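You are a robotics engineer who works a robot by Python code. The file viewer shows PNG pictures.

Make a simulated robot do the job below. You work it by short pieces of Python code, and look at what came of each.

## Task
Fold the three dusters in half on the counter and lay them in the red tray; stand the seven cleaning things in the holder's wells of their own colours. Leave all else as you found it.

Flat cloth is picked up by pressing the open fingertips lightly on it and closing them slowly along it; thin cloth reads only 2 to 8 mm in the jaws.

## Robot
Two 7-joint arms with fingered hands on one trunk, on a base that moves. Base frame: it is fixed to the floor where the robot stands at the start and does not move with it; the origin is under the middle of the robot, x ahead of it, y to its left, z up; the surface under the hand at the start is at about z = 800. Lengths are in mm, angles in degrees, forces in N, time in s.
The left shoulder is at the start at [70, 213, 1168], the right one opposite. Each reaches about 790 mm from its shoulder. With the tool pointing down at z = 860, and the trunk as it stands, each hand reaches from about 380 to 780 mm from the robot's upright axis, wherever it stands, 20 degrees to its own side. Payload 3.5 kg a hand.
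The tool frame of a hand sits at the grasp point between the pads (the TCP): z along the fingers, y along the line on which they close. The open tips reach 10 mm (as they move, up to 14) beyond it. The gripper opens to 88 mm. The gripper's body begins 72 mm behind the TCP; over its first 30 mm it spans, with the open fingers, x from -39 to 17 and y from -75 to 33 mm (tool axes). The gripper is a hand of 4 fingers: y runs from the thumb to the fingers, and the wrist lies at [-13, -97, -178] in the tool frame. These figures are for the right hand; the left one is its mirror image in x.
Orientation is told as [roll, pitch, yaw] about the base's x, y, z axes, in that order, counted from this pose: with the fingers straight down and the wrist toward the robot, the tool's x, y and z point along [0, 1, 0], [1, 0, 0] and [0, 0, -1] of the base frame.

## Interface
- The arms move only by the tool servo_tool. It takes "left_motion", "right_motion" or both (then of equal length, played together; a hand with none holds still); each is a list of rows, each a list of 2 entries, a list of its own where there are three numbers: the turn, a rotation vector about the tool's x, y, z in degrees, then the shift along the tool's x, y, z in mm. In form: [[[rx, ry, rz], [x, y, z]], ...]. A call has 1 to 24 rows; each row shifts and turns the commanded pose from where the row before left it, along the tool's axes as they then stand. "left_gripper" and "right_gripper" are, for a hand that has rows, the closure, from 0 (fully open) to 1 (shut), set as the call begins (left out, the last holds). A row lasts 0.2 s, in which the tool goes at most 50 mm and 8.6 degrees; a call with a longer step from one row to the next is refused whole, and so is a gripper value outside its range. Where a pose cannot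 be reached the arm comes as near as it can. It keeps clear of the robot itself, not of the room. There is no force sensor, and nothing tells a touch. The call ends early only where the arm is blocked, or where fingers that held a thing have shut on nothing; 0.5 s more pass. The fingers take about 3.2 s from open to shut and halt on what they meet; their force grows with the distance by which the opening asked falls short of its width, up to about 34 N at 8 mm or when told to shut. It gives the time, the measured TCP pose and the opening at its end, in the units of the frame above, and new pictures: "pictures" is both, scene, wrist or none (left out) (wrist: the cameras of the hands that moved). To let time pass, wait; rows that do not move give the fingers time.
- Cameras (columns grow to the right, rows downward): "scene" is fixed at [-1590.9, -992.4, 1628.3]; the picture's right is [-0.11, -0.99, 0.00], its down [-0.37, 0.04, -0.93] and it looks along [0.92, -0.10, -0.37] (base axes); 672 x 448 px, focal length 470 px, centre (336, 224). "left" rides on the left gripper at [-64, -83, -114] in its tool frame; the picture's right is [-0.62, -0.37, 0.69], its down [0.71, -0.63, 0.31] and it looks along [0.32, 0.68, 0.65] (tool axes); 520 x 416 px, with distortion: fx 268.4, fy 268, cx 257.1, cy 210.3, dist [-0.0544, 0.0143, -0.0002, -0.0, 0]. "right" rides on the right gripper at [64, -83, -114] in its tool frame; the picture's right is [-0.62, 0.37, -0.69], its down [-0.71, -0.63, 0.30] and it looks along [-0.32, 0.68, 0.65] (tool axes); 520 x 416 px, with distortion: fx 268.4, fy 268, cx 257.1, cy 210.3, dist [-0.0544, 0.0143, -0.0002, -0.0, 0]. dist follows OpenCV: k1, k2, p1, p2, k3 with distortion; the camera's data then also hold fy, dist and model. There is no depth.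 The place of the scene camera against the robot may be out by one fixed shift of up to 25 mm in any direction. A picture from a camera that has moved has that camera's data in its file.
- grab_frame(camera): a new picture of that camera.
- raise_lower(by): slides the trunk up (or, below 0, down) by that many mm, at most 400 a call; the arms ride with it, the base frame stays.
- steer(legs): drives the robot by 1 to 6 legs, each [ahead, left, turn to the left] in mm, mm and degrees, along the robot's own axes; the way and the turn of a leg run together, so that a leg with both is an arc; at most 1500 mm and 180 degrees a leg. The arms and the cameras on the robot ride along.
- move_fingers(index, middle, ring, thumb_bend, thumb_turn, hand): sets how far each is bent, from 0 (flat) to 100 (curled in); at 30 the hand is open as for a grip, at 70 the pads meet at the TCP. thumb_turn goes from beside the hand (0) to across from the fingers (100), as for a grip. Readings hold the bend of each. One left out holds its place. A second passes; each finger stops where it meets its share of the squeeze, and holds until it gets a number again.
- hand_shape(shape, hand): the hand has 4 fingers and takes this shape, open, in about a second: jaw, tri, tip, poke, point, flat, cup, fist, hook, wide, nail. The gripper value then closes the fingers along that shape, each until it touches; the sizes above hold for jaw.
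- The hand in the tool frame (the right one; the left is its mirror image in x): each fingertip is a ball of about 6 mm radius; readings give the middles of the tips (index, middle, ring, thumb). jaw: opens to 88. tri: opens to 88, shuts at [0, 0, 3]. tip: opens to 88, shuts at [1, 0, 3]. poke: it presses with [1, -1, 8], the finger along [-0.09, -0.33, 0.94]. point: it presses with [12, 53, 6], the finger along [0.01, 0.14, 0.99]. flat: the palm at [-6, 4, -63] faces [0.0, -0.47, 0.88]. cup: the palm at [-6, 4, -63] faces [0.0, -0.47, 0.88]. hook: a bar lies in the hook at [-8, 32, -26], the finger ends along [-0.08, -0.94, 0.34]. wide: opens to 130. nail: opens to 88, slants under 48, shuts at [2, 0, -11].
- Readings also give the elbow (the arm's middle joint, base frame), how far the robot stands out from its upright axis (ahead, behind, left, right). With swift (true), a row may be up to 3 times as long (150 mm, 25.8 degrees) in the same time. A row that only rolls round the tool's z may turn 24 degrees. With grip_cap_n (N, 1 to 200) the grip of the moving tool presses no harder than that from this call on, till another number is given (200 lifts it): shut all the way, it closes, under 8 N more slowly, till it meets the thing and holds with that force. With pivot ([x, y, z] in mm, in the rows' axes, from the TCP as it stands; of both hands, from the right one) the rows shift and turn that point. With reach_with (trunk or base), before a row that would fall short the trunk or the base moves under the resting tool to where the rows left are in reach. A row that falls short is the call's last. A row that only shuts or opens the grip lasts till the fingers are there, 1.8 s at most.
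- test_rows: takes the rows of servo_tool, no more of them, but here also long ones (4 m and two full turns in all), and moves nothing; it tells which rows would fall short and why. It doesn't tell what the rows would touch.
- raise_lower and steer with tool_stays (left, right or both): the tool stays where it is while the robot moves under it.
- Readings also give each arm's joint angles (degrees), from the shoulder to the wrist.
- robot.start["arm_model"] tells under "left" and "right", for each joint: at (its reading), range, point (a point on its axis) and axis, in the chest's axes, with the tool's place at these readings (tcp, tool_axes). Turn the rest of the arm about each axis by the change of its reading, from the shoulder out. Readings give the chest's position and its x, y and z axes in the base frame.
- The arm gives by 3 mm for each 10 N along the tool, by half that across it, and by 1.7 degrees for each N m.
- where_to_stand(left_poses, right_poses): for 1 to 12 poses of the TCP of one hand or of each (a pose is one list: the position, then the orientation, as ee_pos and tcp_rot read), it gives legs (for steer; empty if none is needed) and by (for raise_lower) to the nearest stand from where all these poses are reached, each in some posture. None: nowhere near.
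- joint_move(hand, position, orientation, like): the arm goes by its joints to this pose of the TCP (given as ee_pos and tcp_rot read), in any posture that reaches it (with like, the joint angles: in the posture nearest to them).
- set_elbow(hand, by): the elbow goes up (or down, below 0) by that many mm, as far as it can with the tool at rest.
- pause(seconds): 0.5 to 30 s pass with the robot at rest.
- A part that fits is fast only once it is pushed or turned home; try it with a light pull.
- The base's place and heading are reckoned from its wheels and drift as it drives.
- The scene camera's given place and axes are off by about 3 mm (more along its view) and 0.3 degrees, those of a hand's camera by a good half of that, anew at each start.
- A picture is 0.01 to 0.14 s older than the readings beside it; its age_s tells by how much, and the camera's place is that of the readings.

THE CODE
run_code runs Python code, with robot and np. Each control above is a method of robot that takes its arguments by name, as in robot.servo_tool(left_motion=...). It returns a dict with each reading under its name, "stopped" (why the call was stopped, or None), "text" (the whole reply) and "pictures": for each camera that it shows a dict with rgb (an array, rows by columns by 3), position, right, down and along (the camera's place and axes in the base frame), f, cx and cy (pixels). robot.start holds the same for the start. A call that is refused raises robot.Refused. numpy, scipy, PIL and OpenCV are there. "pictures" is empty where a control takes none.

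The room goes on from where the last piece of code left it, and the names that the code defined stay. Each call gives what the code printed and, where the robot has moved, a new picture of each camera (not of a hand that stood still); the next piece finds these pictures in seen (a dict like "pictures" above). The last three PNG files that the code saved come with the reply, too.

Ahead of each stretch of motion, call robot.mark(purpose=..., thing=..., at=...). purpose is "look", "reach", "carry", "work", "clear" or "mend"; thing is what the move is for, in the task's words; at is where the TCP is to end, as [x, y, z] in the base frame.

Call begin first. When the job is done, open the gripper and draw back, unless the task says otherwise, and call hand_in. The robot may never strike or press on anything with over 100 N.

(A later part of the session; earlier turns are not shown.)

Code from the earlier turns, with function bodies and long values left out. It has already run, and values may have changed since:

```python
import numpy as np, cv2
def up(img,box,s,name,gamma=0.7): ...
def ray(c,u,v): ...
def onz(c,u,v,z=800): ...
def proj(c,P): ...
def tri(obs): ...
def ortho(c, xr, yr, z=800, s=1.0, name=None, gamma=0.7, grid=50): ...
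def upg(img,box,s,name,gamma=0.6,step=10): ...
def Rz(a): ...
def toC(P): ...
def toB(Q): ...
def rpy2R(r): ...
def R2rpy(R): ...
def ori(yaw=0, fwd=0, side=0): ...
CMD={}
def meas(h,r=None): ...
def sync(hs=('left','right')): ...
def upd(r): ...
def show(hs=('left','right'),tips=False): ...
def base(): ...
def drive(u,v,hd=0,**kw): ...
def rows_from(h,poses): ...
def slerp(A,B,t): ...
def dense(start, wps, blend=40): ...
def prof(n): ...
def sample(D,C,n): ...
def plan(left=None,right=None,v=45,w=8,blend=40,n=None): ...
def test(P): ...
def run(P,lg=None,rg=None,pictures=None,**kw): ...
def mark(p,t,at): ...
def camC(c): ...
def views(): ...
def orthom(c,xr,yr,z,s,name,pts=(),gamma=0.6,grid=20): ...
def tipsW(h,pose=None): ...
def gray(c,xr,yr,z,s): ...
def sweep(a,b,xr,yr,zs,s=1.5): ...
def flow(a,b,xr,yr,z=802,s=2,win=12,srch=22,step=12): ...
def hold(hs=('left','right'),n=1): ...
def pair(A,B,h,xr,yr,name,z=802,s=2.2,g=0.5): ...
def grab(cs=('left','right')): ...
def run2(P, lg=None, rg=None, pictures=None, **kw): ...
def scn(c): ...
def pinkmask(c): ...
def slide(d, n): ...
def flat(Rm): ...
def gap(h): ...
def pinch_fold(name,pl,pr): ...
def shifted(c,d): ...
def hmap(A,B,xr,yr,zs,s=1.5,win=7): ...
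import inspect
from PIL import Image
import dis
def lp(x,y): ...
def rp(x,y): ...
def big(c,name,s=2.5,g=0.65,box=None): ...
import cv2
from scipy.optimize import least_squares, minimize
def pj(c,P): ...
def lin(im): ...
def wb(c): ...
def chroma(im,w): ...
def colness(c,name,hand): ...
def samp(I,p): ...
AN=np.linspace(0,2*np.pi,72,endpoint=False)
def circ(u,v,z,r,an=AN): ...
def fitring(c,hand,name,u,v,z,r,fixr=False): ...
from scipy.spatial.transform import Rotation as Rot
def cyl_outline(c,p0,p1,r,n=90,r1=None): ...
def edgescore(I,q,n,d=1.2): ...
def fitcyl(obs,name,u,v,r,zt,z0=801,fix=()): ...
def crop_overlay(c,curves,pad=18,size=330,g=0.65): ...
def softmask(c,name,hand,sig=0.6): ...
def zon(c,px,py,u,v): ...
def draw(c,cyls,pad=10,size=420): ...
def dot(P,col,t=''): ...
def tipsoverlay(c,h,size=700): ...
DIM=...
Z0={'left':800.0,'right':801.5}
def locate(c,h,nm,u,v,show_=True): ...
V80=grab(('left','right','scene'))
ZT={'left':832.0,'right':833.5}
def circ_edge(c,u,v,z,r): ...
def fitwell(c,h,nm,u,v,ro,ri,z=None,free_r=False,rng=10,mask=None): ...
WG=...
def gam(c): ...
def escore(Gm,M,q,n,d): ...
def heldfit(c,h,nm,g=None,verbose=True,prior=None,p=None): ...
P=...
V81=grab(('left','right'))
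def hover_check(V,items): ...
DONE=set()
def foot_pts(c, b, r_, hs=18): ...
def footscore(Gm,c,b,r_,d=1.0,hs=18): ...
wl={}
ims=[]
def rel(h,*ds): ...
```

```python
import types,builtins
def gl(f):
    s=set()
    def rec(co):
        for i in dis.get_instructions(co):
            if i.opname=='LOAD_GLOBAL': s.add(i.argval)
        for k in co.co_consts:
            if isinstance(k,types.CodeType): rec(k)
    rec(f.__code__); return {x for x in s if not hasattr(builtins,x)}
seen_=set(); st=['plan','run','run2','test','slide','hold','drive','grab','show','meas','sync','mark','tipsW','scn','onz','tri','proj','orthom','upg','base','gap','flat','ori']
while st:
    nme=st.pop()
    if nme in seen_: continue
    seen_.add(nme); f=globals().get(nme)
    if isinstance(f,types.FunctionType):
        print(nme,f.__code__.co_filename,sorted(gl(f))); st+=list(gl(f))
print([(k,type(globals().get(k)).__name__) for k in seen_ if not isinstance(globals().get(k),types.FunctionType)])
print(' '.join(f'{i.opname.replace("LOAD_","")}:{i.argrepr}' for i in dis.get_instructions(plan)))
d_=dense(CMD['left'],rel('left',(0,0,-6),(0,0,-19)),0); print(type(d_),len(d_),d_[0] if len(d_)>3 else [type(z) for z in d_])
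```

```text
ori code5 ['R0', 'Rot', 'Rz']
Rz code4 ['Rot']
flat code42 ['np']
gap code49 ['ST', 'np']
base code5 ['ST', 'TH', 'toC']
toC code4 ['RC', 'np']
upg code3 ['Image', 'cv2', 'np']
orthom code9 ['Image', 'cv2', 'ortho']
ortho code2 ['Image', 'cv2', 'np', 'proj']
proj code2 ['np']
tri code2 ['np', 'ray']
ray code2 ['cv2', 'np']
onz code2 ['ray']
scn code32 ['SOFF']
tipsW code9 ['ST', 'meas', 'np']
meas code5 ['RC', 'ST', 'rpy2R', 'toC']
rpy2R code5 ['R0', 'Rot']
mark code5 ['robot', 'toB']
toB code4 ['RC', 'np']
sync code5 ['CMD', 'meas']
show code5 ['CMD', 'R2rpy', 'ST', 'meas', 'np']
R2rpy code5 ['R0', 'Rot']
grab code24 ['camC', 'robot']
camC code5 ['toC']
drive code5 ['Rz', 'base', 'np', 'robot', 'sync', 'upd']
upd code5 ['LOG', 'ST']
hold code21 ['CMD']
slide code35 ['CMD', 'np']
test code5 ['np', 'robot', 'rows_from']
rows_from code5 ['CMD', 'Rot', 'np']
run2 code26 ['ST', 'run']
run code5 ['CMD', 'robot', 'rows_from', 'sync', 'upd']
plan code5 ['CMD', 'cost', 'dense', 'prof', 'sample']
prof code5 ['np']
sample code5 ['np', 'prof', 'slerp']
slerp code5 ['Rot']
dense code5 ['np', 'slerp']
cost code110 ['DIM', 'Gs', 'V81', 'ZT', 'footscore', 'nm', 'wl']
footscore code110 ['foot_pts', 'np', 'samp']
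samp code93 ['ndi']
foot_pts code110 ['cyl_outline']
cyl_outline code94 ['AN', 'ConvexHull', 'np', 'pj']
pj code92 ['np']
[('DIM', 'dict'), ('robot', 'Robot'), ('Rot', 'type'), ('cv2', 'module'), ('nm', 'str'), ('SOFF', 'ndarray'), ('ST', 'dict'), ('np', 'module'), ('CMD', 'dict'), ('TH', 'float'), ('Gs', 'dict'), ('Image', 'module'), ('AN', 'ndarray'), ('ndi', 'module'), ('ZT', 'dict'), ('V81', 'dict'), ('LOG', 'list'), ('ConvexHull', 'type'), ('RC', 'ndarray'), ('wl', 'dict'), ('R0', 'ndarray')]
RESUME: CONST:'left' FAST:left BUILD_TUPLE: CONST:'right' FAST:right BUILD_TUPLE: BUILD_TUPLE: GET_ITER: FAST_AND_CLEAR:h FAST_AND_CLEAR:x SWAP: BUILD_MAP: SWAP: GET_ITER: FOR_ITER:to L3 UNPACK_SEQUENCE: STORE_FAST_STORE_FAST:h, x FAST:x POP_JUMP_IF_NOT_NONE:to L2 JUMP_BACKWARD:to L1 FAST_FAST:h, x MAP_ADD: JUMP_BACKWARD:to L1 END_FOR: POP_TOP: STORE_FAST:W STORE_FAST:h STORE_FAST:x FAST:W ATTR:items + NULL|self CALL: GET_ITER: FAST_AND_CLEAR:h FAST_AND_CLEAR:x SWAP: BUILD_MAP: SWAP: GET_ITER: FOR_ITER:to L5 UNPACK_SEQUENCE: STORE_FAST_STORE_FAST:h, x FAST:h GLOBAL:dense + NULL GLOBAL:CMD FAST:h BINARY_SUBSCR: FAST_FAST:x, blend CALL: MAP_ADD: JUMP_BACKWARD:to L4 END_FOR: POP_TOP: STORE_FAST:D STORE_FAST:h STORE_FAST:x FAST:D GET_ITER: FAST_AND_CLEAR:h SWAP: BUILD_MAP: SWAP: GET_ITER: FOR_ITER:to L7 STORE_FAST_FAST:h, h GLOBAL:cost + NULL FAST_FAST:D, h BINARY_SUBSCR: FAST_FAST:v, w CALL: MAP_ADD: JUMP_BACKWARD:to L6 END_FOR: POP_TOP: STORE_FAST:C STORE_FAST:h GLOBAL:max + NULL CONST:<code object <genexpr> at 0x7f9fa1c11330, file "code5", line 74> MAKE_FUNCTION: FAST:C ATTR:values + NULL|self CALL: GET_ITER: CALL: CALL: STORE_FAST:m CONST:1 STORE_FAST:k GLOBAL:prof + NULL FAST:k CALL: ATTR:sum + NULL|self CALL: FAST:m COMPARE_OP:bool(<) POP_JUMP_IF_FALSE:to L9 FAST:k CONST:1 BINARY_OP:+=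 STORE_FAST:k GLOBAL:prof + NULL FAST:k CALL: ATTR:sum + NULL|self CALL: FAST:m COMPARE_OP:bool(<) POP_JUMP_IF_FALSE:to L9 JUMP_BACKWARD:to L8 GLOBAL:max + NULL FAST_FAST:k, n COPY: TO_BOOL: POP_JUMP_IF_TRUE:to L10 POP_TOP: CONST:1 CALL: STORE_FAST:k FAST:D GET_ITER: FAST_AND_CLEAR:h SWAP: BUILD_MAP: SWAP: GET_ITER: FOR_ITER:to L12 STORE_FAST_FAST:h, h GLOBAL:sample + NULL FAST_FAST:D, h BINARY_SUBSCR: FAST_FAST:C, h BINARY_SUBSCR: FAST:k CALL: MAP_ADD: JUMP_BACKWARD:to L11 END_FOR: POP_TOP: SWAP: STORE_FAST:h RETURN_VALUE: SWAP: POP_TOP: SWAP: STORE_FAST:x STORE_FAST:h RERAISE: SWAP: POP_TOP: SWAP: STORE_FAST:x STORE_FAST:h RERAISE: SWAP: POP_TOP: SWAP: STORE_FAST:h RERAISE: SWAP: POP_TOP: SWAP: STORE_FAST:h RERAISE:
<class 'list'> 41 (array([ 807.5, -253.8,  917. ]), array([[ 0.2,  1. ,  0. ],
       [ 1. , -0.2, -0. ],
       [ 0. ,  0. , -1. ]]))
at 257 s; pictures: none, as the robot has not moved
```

```python
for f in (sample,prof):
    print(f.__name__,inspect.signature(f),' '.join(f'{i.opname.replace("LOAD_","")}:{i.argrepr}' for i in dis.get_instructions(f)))
print(prof(1),prof(2),prof(3),prof(6))
```

```text
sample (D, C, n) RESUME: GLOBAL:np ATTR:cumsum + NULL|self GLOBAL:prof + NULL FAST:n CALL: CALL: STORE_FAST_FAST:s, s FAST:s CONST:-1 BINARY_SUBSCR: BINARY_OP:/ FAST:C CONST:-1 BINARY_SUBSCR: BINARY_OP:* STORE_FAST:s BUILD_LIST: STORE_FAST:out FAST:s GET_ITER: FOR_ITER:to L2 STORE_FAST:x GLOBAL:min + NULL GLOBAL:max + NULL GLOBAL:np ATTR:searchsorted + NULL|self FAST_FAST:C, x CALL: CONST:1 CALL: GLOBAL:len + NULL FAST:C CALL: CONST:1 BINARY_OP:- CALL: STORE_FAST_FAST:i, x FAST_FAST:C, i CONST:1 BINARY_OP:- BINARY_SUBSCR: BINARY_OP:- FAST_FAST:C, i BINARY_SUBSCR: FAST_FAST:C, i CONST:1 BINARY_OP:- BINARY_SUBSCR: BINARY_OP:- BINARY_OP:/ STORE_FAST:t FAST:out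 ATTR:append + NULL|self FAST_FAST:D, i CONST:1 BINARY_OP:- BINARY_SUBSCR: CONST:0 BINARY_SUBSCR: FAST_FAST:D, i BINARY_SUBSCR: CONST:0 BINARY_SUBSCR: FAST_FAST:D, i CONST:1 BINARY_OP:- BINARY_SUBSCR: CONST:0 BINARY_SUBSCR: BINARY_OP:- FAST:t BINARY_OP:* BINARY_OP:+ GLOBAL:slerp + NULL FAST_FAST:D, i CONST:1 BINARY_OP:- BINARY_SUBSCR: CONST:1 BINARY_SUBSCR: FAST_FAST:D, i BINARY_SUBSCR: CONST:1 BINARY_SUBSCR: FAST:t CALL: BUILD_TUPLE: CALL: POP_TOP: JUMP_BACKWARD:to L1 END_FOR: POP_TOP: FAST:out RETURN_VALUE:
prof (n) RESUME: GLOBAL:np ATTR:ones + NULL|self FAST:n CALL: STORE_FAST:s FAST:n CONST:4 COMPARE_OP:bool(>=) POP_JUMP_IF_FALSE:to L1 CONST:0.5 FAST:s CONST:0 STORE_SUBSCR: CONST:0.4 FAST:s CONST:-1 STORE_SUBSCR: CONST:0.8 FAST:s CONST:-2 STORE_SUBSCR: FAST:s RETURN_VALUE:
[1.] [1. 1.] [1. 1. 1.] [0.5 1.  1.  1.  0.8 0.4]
at 257 s; pictures: none, as the robot has not moved
```

```python
def path_cost(D,v,w):
    C=[0.]
    for (p0,Ra),(p1,Rb) in zip(D[:-1],D[1:]):
        an=np.degrees(Rot.from_matrix(np.asarray(Ra).T@np.asarray(Rb)).magnitude())
        C.append(C[-1]+max(np.linalg.norm(np.asarray(p1)-np.asarray(p0))/v,an/w,1e-6))
    return np.array(C)
cost=path_cost
P=plan(left=rel('left',(-0.3,0.5,-6),(-0.3,0.5,-19)),right=rel('right',(-0.4,-2.3,-6),(-0.4,-2.3,-19)),v=7,blend=0)
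for h in P: print(h,[np.round(p,1).tolist() for p,_ in P[h]])
assert len(P['left'])<=5 and abs(P['left'][-1][0][2]-898)<0.1
r=run2(P); show()
V82=grab(('left','right'))
Image.fromarray(np.hstack([upg(V82['left']['rgb'],(220,190,400,350),4,'a.png',0.55,20),upg(V82['right']['rgb'],(130,190,310,350),4,'a.png',0.55,20)])).save('a.png')
```

```text
left [[807.2, -253.3, 910.7], [807.2, -253.3, 904.3], [807.2, -253.3, 898.0]]
right [[814.5, -439.9, 899.5], [814.5, -439.9, 893.0], [814.5, -439.9, 886.5]]
left pos [ 807.4 -252.5  898.2] rpy [ -0.3  -1.5 -11. ] err [0.2 0.8 0.2] w 19.6 bend [63.0, 62.0, 100.0, 60.0, 100.0] q [102.  11.  55.  67.  38.   6. -40.]
right pos [ 815.1 -439.9  887.1] rpy [-0.2 -0.2  9.1] err [0.6 0.  0.6] w 27.8 bend [58.0, 59.0, 100.0, 55.0, 100.0] q [112.   0.  16.  70.  10.  -5. -12.]
at 258 s; pictures: scene, right, left, a.png
```

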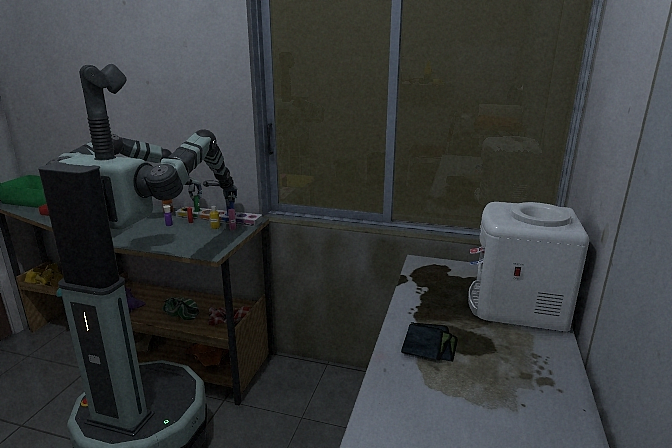

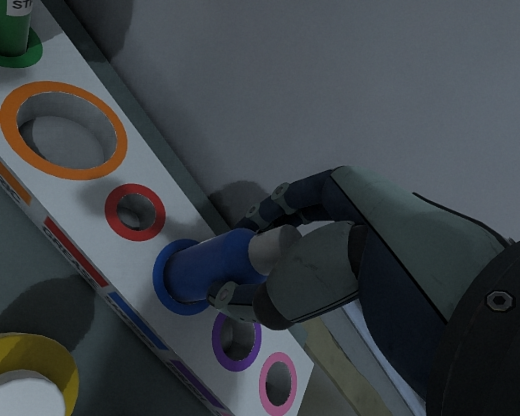

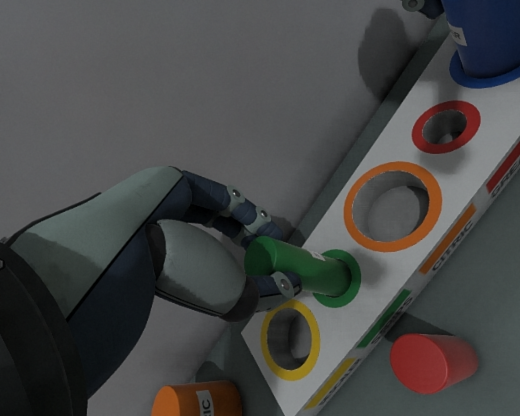

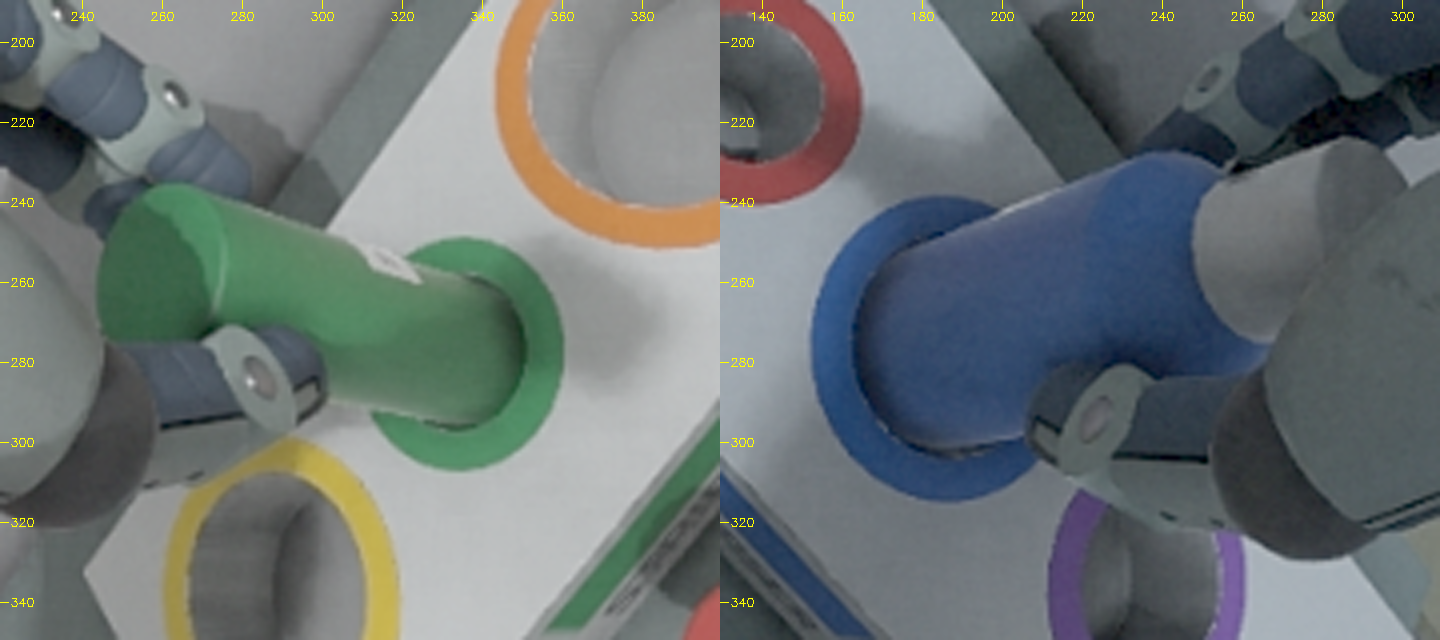

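```python
P=plan(left=rel('left',(0,0,-22)),right=rel('right',(0,0,-22.3)),v=8)
r=run2(P); show()
mark('clear','green cleaning tube and blue cleaning bottle',(810,-345,930))
r=run2(hold(('left','right'),2),lg=0.5,rg=0.38); show(tips=True)
V83=grab(('left','right'))
P=plan(left=rel('left',(0,0,50)),right=rel('right',(0,0,66)),v=25)
r=run2(P); show()
V84=grab(('left','right','scene'))
Image.fromarray(np.hstack([V84['left']['rgb'],V84['right']['rgb']])).resize((1820,728),Image.LANCZOS).point(lambda x:255*(x/255)**0.65).save('a.png')
DONE|={'green','blue'}
a=orthom(V80['left'],(760,930),(-330,0),800,3,'l.png',gamma=0.8,grid=10)
```

```text
left pos [ 807.3 -253.3  878.7] rpy [ -0.4  -1.7 -11. ] err [0.1 0.  2.7] w 19.6 bend [63.0, 62.0, 100.0, 60.0, 100.0] q [ 99.  10.  54.  65.  36.   7. -40.]
right pos [ 814.5 -439.2  866.6] rpy [-0.2 -0.4  9.1] err [-0.   0.7  2.4] w 28.0 bend [59.0, 59.0, 100.0, 55.0, 100.0] q [109.   0.  16.  68.  10.  -3. -12.]
left pos [ 807.3 -252.6  876.5] rpy [ -0.3  -1.5 -11. ] err [0.1 0.7 0.5] w 43.0 bend [51.0, 50.0, 95.0, 51.0, 100.0] q [ 99.  10.  54.  65.  36.   7. -40.]
   tips [[-8.5, 27.0, 2.7], [6.5, 27.5, 3.0], [20.6, -5.9, -47.2], [0.0, -29.4, 1.9]]
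right pos [ 814.8 -439.1  865.2] rpy [-0.2 -0.2  9.1] err [0.3 0.8 1. ] w 53.6 bend [45.0, 46.0, 95.0, 45.0, 100.0] q [109.   0.  16.  68.  10.  -3. -12.]
   tips [[7.4, 32.8, 3.0], [-6.1, 32.7, 2.7], [-21.0, -6.1, -46.2], [0.1, -33.3, 2.0]]
left pos [ 806.5 -252.7  927. ] rpy [ -0.3  -1.5 -11. ] err [-0.7  0.6  1. ] w 43.6 bend [50.0, 50.0, 95.0, 50.0, 100.0] q [105.  12.  57.  68.  41.   5. -40.]
right pos [ 814.4 -438.3  931.1] rpy [-0.1 -0.2  9.1] err [-0.1  1.6  0.9] w 53.6 bend [45.0, 46.0, 95.0, 45.0, 100.0] q [119.   1.  17.  73.  11.  -8. -12.]
at 263 s; pictures: scene, right, left, a.png, l.png
```

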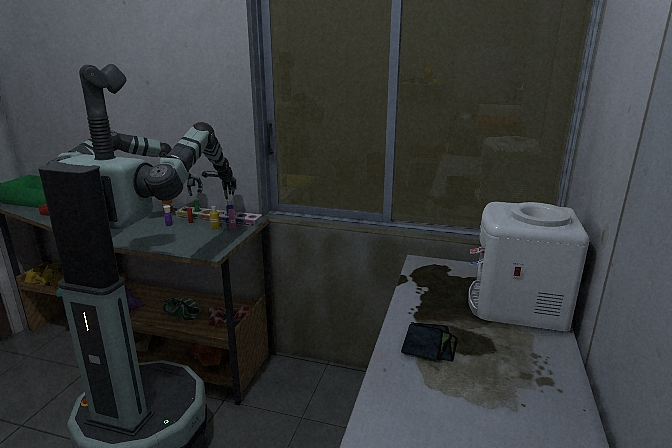

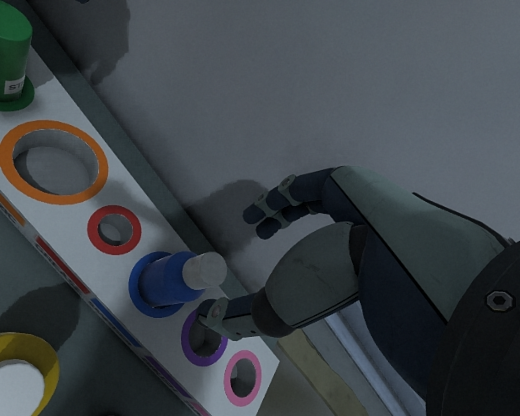

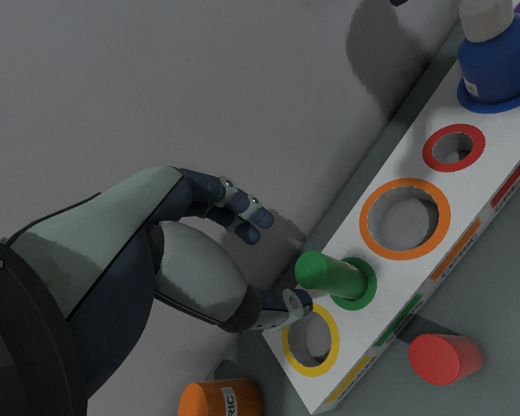

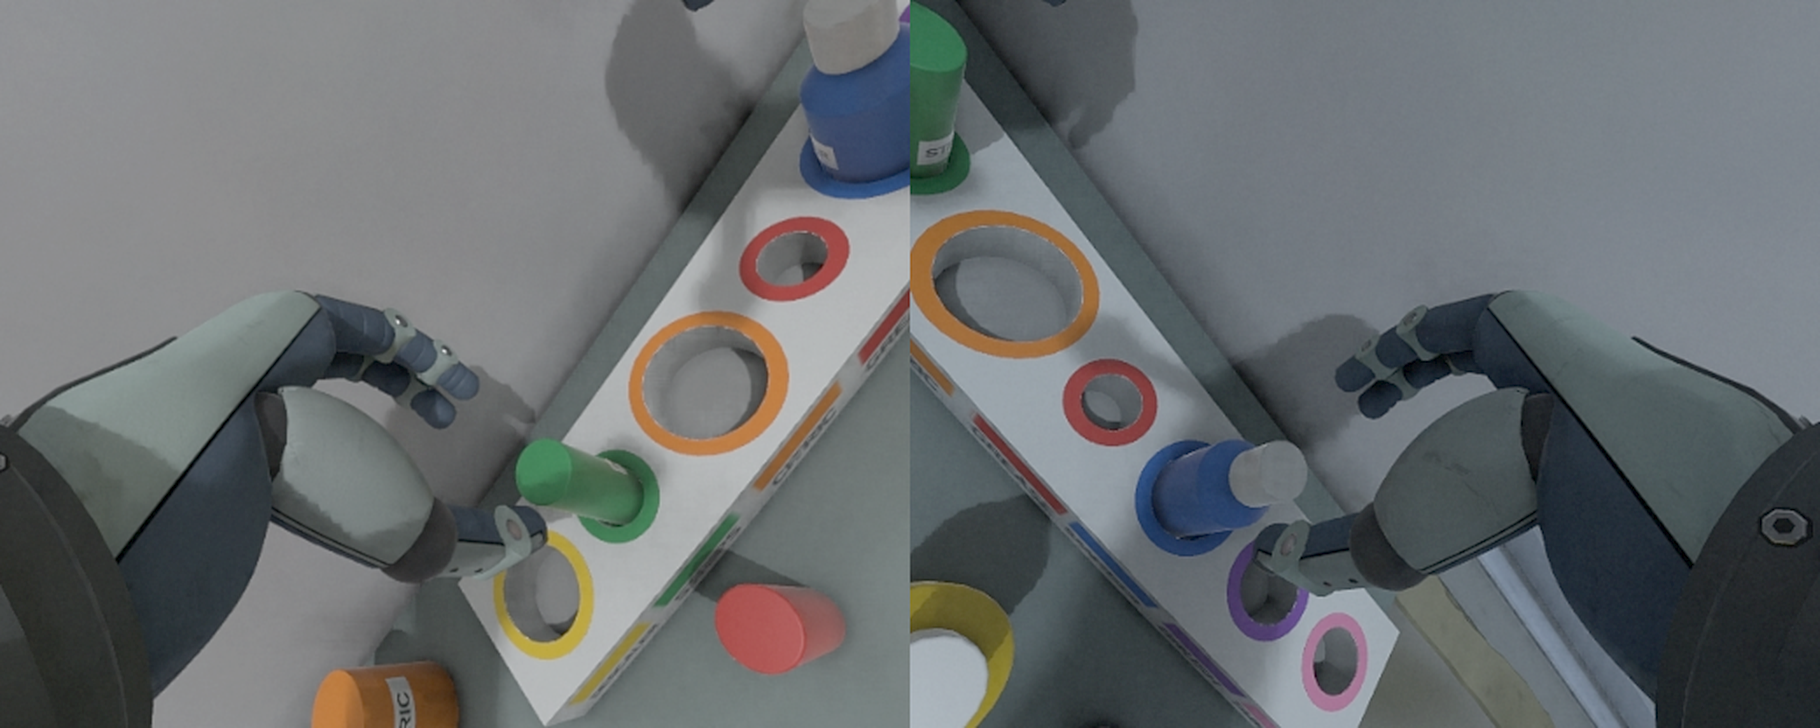

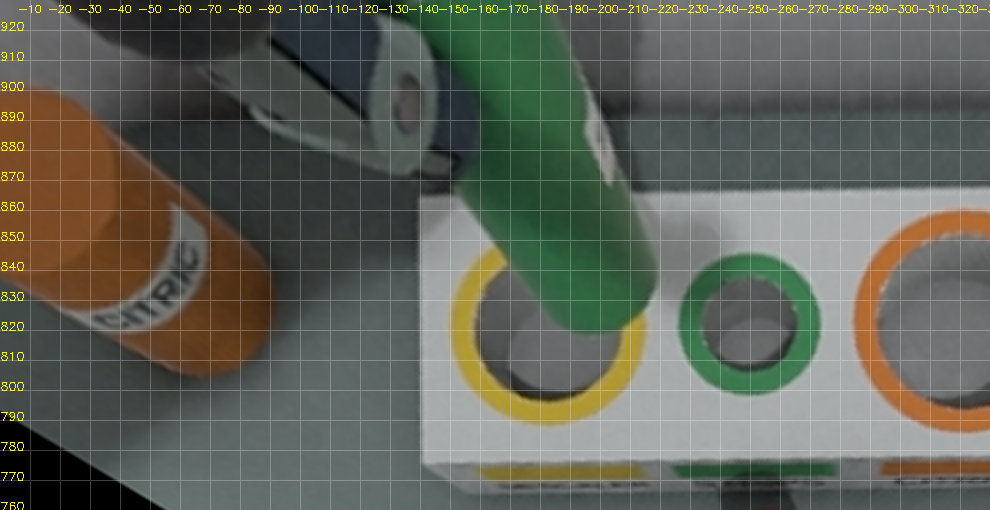

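```python
po,im=locate(V80['left'],'left','orange',829,-68)
print(ori(0,0,7)[:,2])
SG=1 if ori(0,0,7)[1,2]>0 else -1
OLo=ori(0); ORp_=ori(28,0,7*SG)
mark('reach','orange jar and purple brush',(674,-184,849))
P=plan(left=[((812,-160,932),ori(-5)),((po[0]-4,po[1],915),OLo),((po[0]-4,po[1],893),OLo)],
       right=[((790,-420,945),ori(11)),((690,-230,940),ori(25,0,5*SG)),((674,-184,918),ORp_)],v=40,blend=22)
t=test(P)
r=run2(P,lg=0.28,rg=0.42); show(tips=True)
V85=grab(('left','right','scene'))
po,im1=locate(V85['left'],'left','orange',*po)
pp,im2=locate(V85['right'],'right','purple',674,-184)
Image.fromarray(np.hstack([im1,im2])).save('a.png')
```

```text
locate orange [829.5 -67.3] 21.9
[ 0.   0.1 -1. ]
9 rows: every row is in reach
left fingertips at the last pose, as now bent (base frame): [[760.0, -396.0, 890.0], [765.0, -382.0, 890.0], [739.0, -356.0, 940.0], [710.0, -367.0, 891.0]]
right fingertips at the last pose, as now bent (base frame): [[585.0, -417.0, 916.0], [587.0, -431.0, 915.0], [550.0, -454.0, 962.0], [519.0, -430.0, 916.0]]
left pos [825.3 -67.1 892.7] rpy [-0.2 -0.3 -0. ] err [-0.2  0.2 -0.3] w 62.2 bend [42.0, 41.0, 95.0, 41.0, 99.0] q [102.  28.  52.  64.  35.   1. -48.]
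   tips [[-7.7, 37.2, 3.2], [7.1, 37.5, 3.4], [20.6, -5.9, -47.2], [-0.2, -38.1, 3.4]]
right pos [ 674.7 -182.6  918.2] rpy [ 7.  -0.2 28.1] err [0.7 1.4 0.2] w 50.4 bend [47.0, 47.0, 95.0, 47.0, 100.0] q [117. -14.  44.  82.  23.   2. -11.]
   tips [[7.7, 30.9, 3.4], [-6.9, 31.8, 3.5], [-20.8, -5.5, -45.3], [0.2, -32.8, 3.3]]
locate orange [830.4 -66.7] 18.6
locate purple [ 675.7 -184.8] 13.3
at 265 s; pictures: scene, right, left, a.png
```

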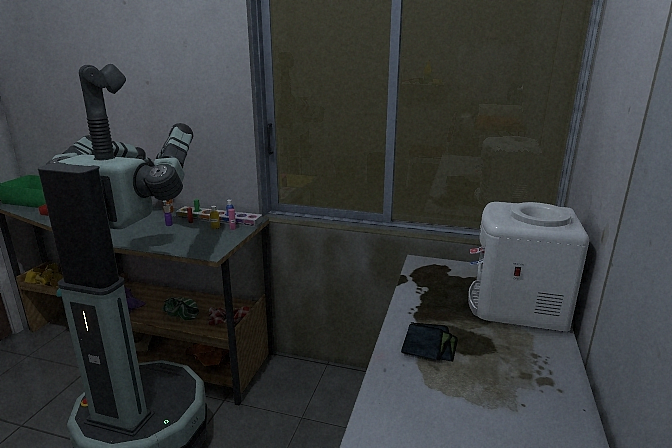

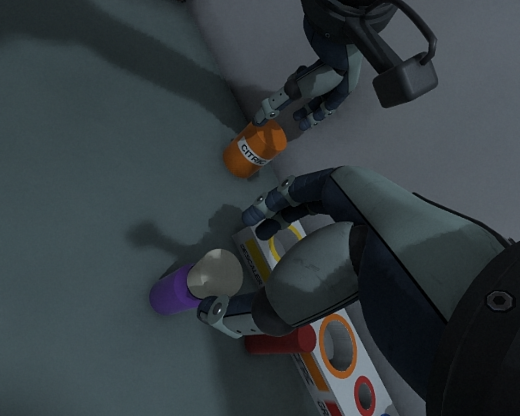

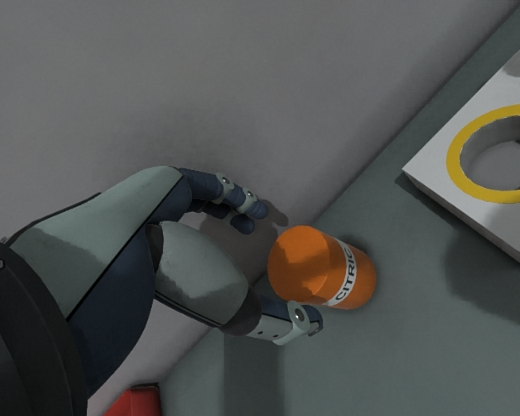

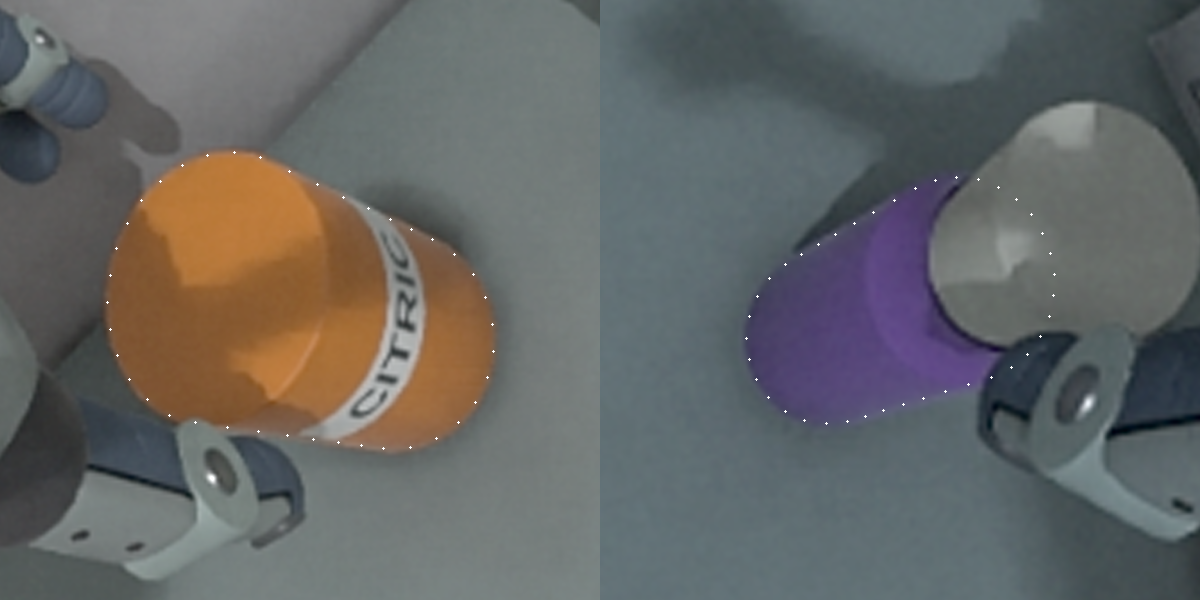

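```python
P=plan(left=[((827.5,-68.5,882),OLo),((828.3,-68.6,859),OLo)],right=[((675.7,-186,902),ORp_),((675.7,-186,849.5),ORp_)],v=18,blend=8)
r=run2(P); show(tips=True)
V86=grab(('left','right'))
po,im1=locate(V86['left'],'left','orange',*po)
pp,im2=locate(V86['right'],'right','purple',*pp)
Image.fromarray(np.hstack([im1,im2])).save('a.png')
```

```text
left pos [828.5 -69.6 858.9] rpy [-0.2 -0.2  0. ] err [ 0.2 -1.  -0.1] w 62.2 bend [42.0, 41.0, 95.0, 41.0, 99.0] q [ 97.  26.  51.  60.  31.   1. -48.]
   tips [[-7.7, 37.2, 3.2], [7.1, 37.5, 3.4], [20.6, -5.9, -47.2], [-0.2, -38.1, 3.4]]
right pos [ 676.9 -185.3  849.8] rpy [ 6.9 -0.1 28.1] err [1.2 0.7 0.3] w 50.4 bend [47.0, 47.0, 95.0, 47.0, 100.0] q [106. -14.  41.  77.  22.   8. -16.]
   tips [[7.7, 30.9, 3.4], [-6.9, 31.8, 3.5], [-20.8, -5.5, -45.3], [0.2, -32.8, 3.3]]
locate orange [830.1 -66.9] 12.5
locate purple [ 675.6 -185.3] 11.8
at 267 s; pictures: scene, right, left, a.png
```

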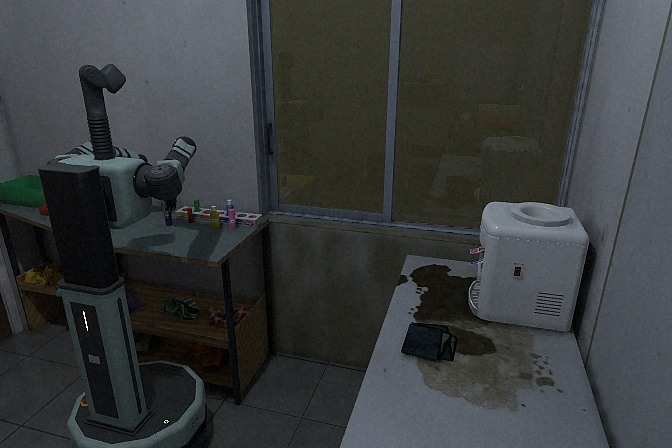

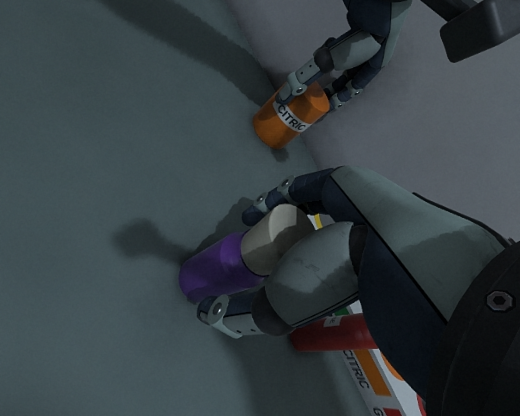

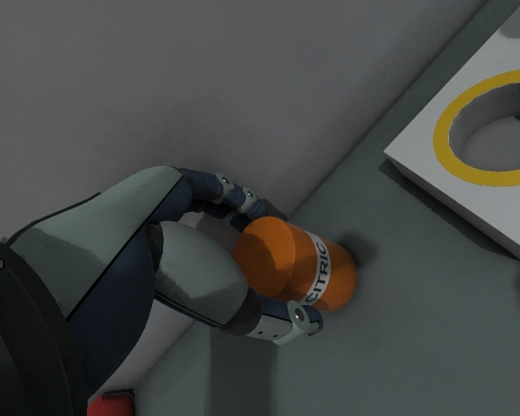

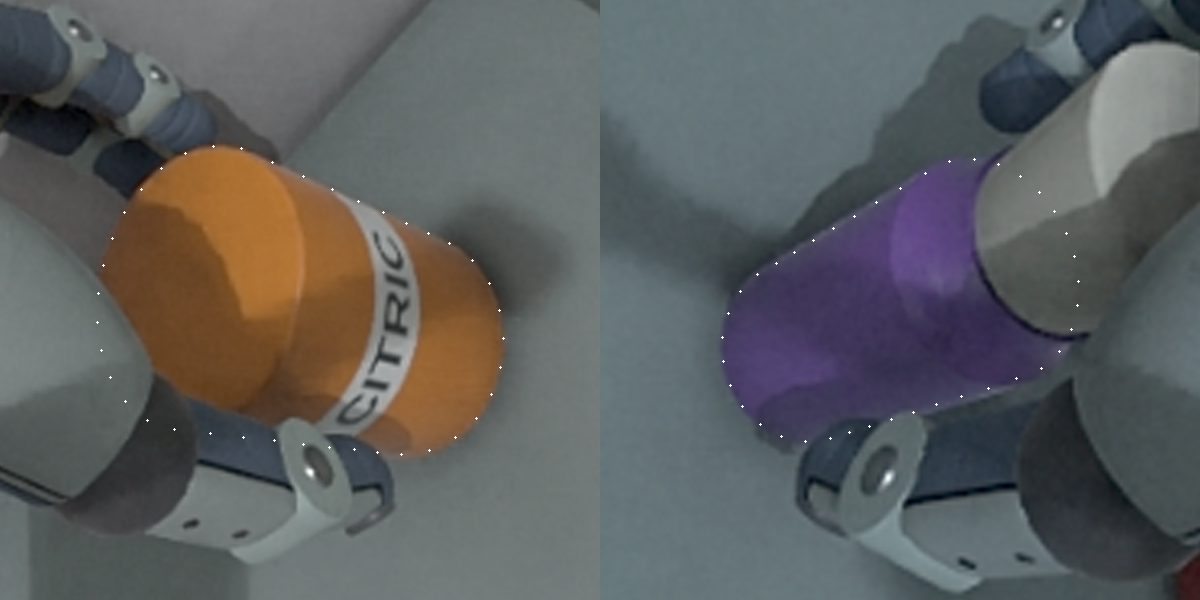

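```python
r=run2(slide({'left':(0,0.6,0),'right':(-0.5,0,0)},1),lg=1.0,rg=1.0,grip_cap_n=12)
r=run2(hold(('left','right'),2)); show(tips=True)
G={h:meas(h)[0][2]-Z0[h] for h in ('left','right')}; print(G)
V87=grab(('left','right'))
mark('carry','orange jar and purple brush',(814,-499,854))
P=plan(left=rel('left',(-4,0,45)),right=rel('right',(0,0,48)),v=17)
r=run2(P); show(tips=True)
V88=grab(('left','right'))
yl,_,ql=heldfit(V88['left'],'left','orange'); yr,_,qr=heldfit(V88['right'],'right','purple')
print('standing refs'); _=heldfit(V86['left'],'left','orange',p=(828.5,-69.6,858.9)); _=heldfit(V86['right'],'right','purple',p=(676.9,-185.3,849.8))
Image.fromarray(np.hstack([crop_overlay(V88['left'],[ql],30,700),crop_overlay(V88['right'],[qr],30,700)])).save('a.png')
```

```text
left pos [828.5 -68.3 859.2] rpy [-0.2 -0.3 -0. ] err [ 0.2 -0.3  0.2] w 42.2 bend [51.0, 51.0, 100.0, 51.0, 100.0] q [ 97.  27.  51.  60.  31.   1. -48.]
   tips [[-6.5, 26.1, 2.6], [7.3, 26.9, 2.9], [21.2, -3.8, -54.2], [-0.6, -28.5, 3.2]]
right pos [ 676.1 -184.8  849.7] rpy [ 6.9 -0.1 28.1] err [0.9 1.2 0.2] w 24.8 bend [60.0, 60.0, 100.0, 57.0, 100.0] q [106. -14.  42.  77.  22.   8. -16.]
   tips [[6.8, 17.3, 3.2], [-7.9, 16.5, 2.8], [-20.6, -4.8, -54.3], [0.2, -21.6, 1.8]]
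{'left': np.float64(59.200000000000045), 'right': np.float64(48.200000000000045)}
left pos [824.5 -67.7 904.3] rpy [-0.3 -0.3  0. ] err [0.2 0.3 0.3] w 42.2 bend [51.0, 51.0, 100.0, 51.0, 100.0] q [103.  29.  51.  65.  36.   0. -47.]
   tips [[-6.5, 26.1, 2.6], [7.3, 26.9, 2.9], [21.2, -3.8, -54.2], [-0.6, -28.5, 3.2]]
right pos [ 676.1 -185.3  898.3] rpy [ 7.  -0.2 28.1] err [0.9 0.7 0.8] w 24.8 bend [60.0, 60.0, 100.0, 57.0, 100.0] q [113. -12.  45.  81.  24.   4. -14.]
   tips [[6.8, 17.3, 3.2], [-7.9, 16.5, 2.8], [-22.0, -3.4, -54.7], [0.2, -21.6, 1.8]]
left orange bottom [825.3 -65.6] z 845.1 off TCP [0.9 2.1] tilt(top toward u,v) [0.9 0.3] 3.99
right purple bottom [ 675.6 -185.4] z 850.1 off TCP [-0.5 -0.1] tilt(top toward u,v) [0.8 0.4] 2.68
standing refs
left orange bottom [830. -67.] z 799.7 off TCP [1.5 2.6] tilt(top toward u,v) [1.  0.6] 3.94
right purple bottom [ 675.5 -184.6] z 801.6 off TCP [-1.4  0.7] tilt(top toward u,v) [-1.4 -0.4] 3.64
at 271 s; pictures: scene, right, left, a.png
```

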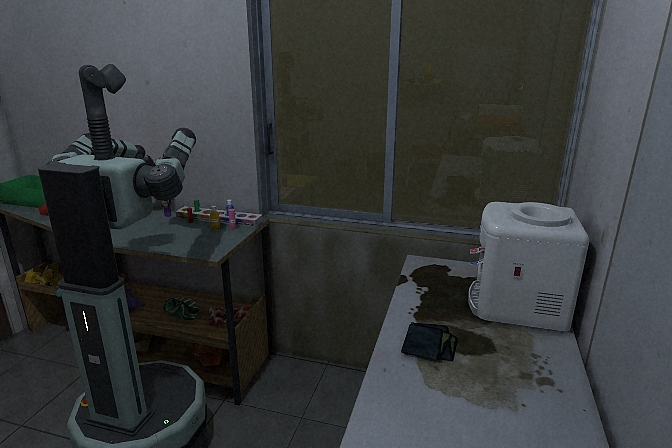

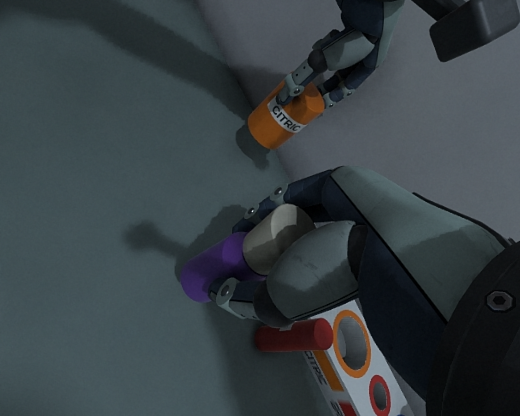

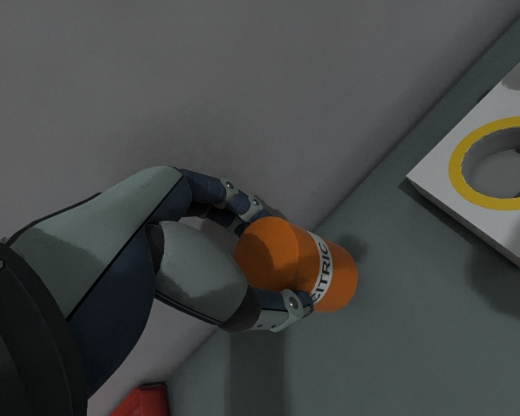

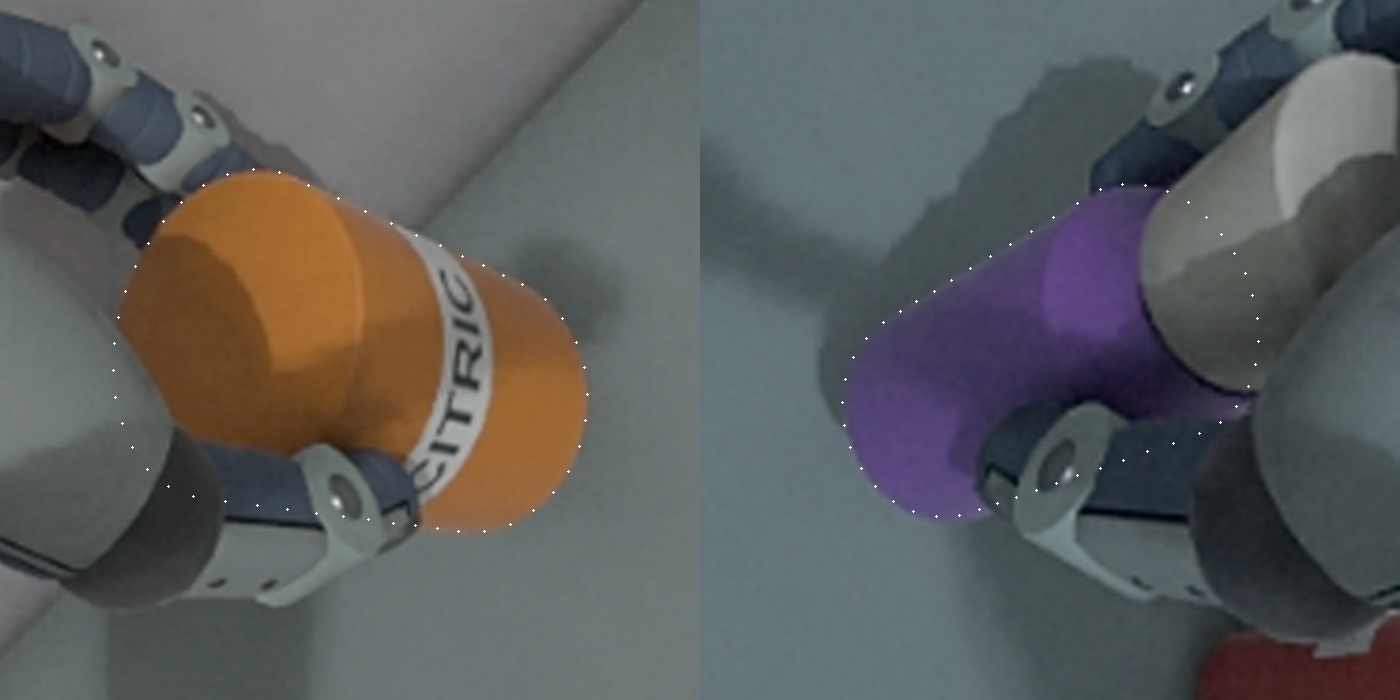

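```python
def camR(c): return np.stack([c['right'],c['down'],c['along']],1)
HELD={}
def store(c,h,nm,y,zb):
    H=DIM[nm][1]; R=camR(c); p=np.array(c['position'])
    HELD[h]=(nm,np.linalg.solve(R,np.array([y[0],y[1],zb])-p),np.linalg.solve(R,np.array([y[2],y[3],zb+H])-p))
def heldnow(c,h):
    nm,a,b=HELD[h]; R=camR(c); p=np.array(c['position']); return nm,p+R@a,p+R@b
store(V88['left'],'left','orange',yl,meas('left')[0][2]-G['left']); store(V88['right'],'right','purple',yr,meas('right')[0][2]-G['right'])
def hover_check(V,hs,name='a.png'):
    ims=[];out={}
    for h in hs:
        c=V[h]; nm,b,t=heldnow(c,h); r_,H=DIM[nm]
        qq,_,_=cyl_outline(c,b,t,r_+1.5,80)
        m=np.ones(c['rgb'].shape[:2],np.uint8); cv2.fillPoly(m,[np.round(qq).astype(np.int32)],0); m=m.astype(float)
        u,v,ro,ri=WG[nm]
        w,s=fitwell(c,h,nm,b[0],b[1],ro,ri,rng=7.5,mask=m)
        print(h,nm,'foot',np.round(b,1),'above',round(b[2]-ZT[h],1),'tilt',np.round(np.degrees(np.arctan((t-b)[:2]/H)),1),'well',w,s,'-> shift',np.round(w-b[:2],1))
        out[h]=w-b[:2]
        q,_,_=cyl_outline(c,b,t,r_,60)
        ims.append(crop_overlay(c,[q,pj(c,circ(w[0],w[1],ZT[h],ro,AN[::2])),pj(c,circ(w[0],w[1],ZT[h],ri,AN[::2]))],15,750))
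    Image.fromarray(np.hstack(ims)).save(name); return out
OLw=ori(-11); ORq=ori(10,0,7*SG)
P=plan(left=[((818,-72,962),ori(0)),((808,-250,972),ori(-8)),((807.9,-318.9,965),OLw),((807.9,-318.9,903.2),OLw)],
       right=[((678,-188,972),ORp_),((770,-410,982),ori(15,0,7*SG)),((814,-499.7,970),ORq),((814,-499.7,893.7),ORq)],v=38,blend=25)
t=test(P)
for a,b in zip(P['left'],P['right']): print(np.round(a[0]),np.round(b[0]))
```

```text
14 rows: every row is in reach
left fingertips at the last pose, as now bent (base frame): [[642.0, -624.0, 901.0], [651.0, -613.0, 901.0], [632.0, -584.0, 959.0], [600.0, -588.0, 901.0]]
right fingertips at the last pose, as now bent (base frame): [[580.0, -769.0, 892.0], [576.0, -784.0, 890.0], [551.0, -799.0, 946.0], [541.0, -768.0, 892.0]]
[823. -69. 918.] [ 676. -187.  916.]
[820. -72. 945.] [ 678. -188.  954.]
[817. -91. 963.] [ 689. -213.  973.]
[ 815. -118.  965.] [ 703. -248.  975.]
[ 814. -146.  966.] [ 717. -282.  976.]
[ 812. -174.  968.] [ 731. -317.  978.]
[ 811. -201.  969.] [ 746. -352.  979.]
[ 809. -229.  971.] [ 760. -386.  981.]
[ 808. -256.  971.] [ 775. -420.  980.]
[ 808. -284.  969.] [ 791. -454.  976.]
[ 808. -310.  962.] [ 808. -487.  970.]
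[ 808. -319.  936.] [ 814. -500.  939.]
[ 808. -319.  914.] [ 814. -500.  909.]
[ 808. -319.  903.] [ 814. -500.  894.]
at 271 s; pictures: scene
```

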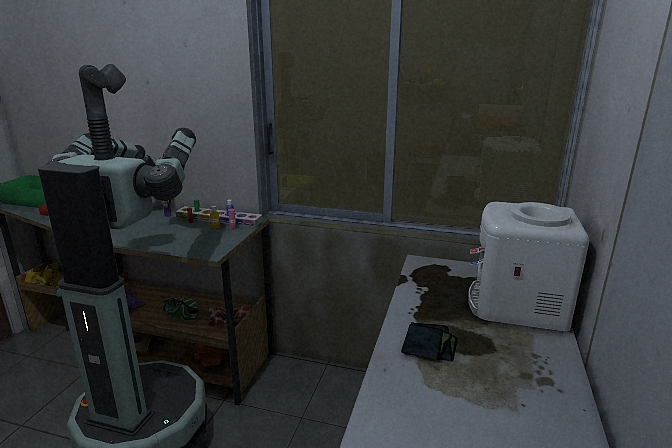

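```python
r=run2(P); show()
V89=grab(('left','right'))
SH=hover_check(V89,('left','right'))
```

```text
left pos [ 807.2 -318.9  904. ] rpy [ -0.1  -0.2 -11.1] err [-0.7  0.   0.8] w 42.2 bend [51.0, 51.0, 100.0, 51.0, 100.0] q [100.  -1.  57.  56.  43.   2. -37.]
right pos [ 814.6 -498.2  894.6] rpy [ 6.9 -0.2 10.1] err [0.6 1.5 0.9] w 23.8 bend [60.0, 60.0, 100.0, 57.0, 100.0] q [110.  20.  31.  71.  14.  -7. -32.]
left orange foot [ 808.2 -316.8  844.6] above 12.6 tilt [ 1.  -0.1] well [ 809.  -316.4] 20.9 -> shift [0.8 0.4]
right purple foot [ 814.  -498.2  846.5] above 13.0 tilt [0.9 0.2] well [ 813.  -499.2] 24.2 -> shift [-1. -1.]
at 275 s; pictures: scene, right, left, a.png
```

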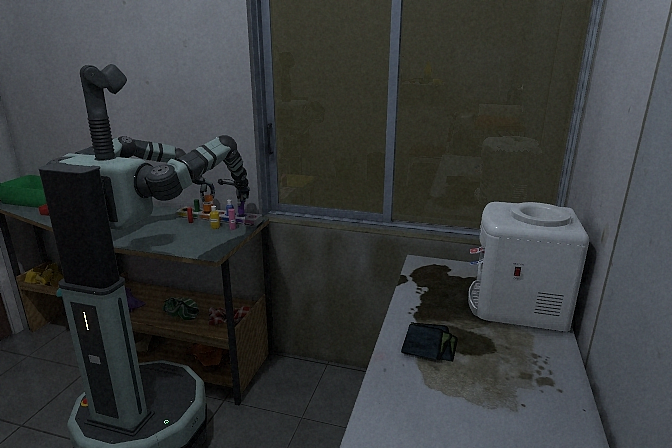

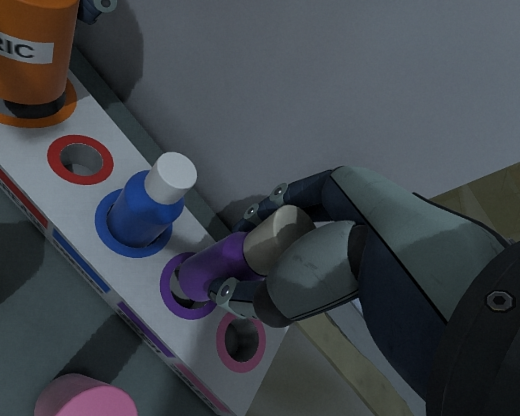

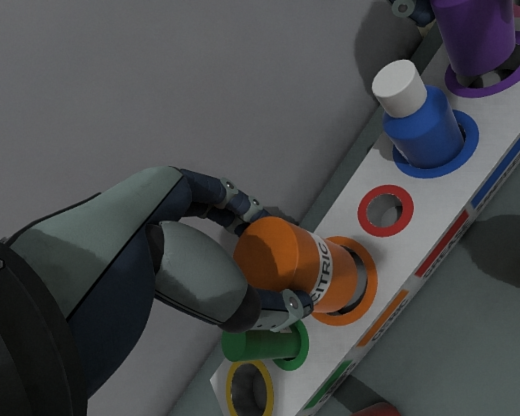

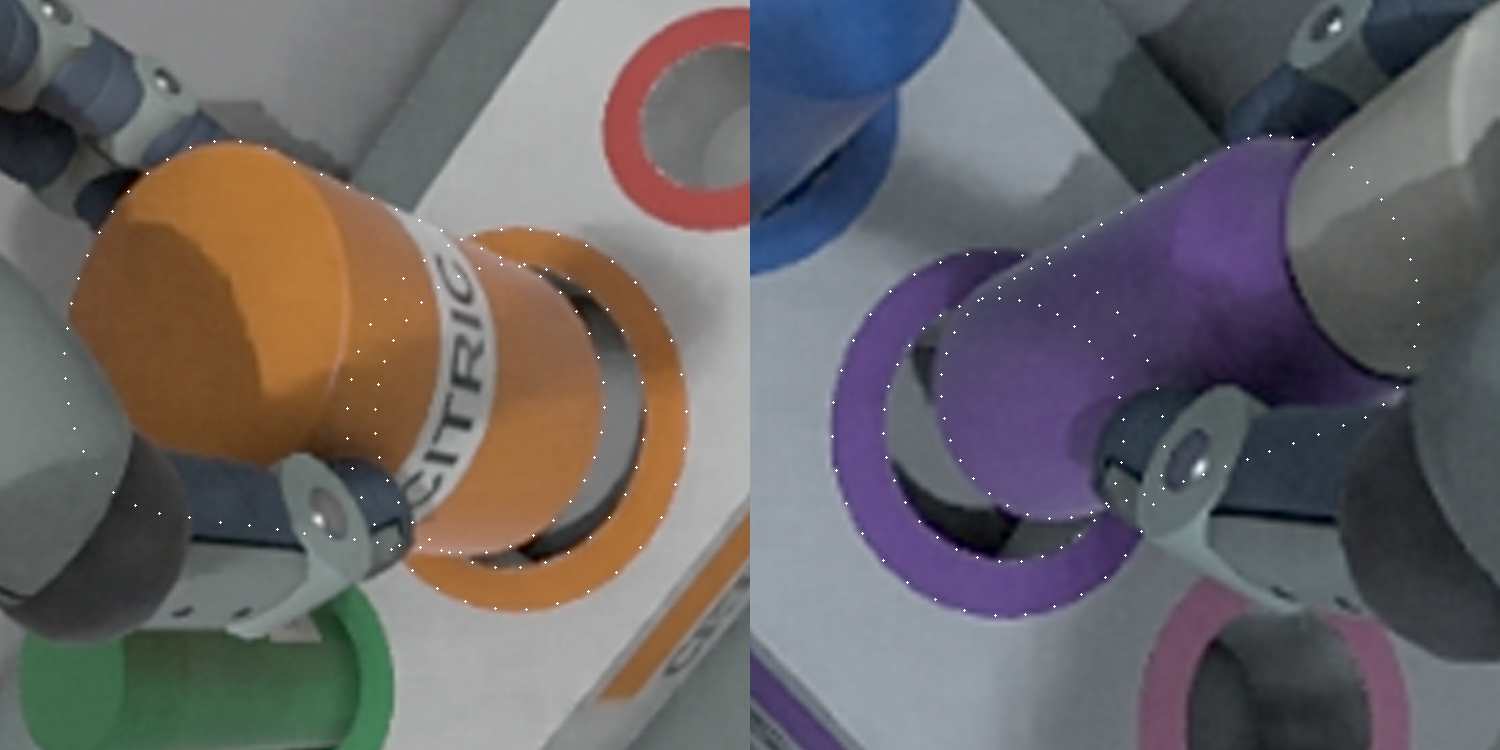

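```python
def insert(SH,V):
    W={}
    for h,d in SH.items():
        nm,b,t=heldnow(V[h],h); dz=b[2]-(ZT[h]-27.7)
        W[h]=rel(h,(d[0],d[1],-4),(d[0],d[1],-dz))
    P=plan(**W,v=7.5,blend=0); r=run2(P); show()
    V2=grab(tuple(SH)); ims=[]
    for h in SH:
        nm,b,t=heldnow(V2[h],h); q,_,_=cyl_outline(V2[h],b,t,DIM[nm][0],60); print(h,nm,'foot z',round(b[2]-ZT[h],1))
        ims.append(crop_overlay(V2[h],[q],30,700))
    Image.fromarray(np.hstack(ims)).save('a.png'); return V2
V90=insert(SH,V89)
```

```text
left pos [ 808.5 -318.1  865.1] rpy [ -0.1  -0.2 -11. ] err [-0.2  0.3  2.2] w 42.2 bend [51.0, 51.0, 100.0, 51.0, 100.0] q [ 95.  -2.  54.  52.  39.   3. -38.]
right pos [ 812.9 -499.3  854.9] rpy [ 6.9 -0.3 10.1] err [-0.1  1.4  1.9] w 24.0 bend [60.0, 60.0, 100.0, 57.0, 100.0] q [104.  19.  30.  68.  11.  -5. -32.]
left orange foot z -26.3
right purple foot z -26.8
at 277 s; pictures: scene, right, left, a.png
```

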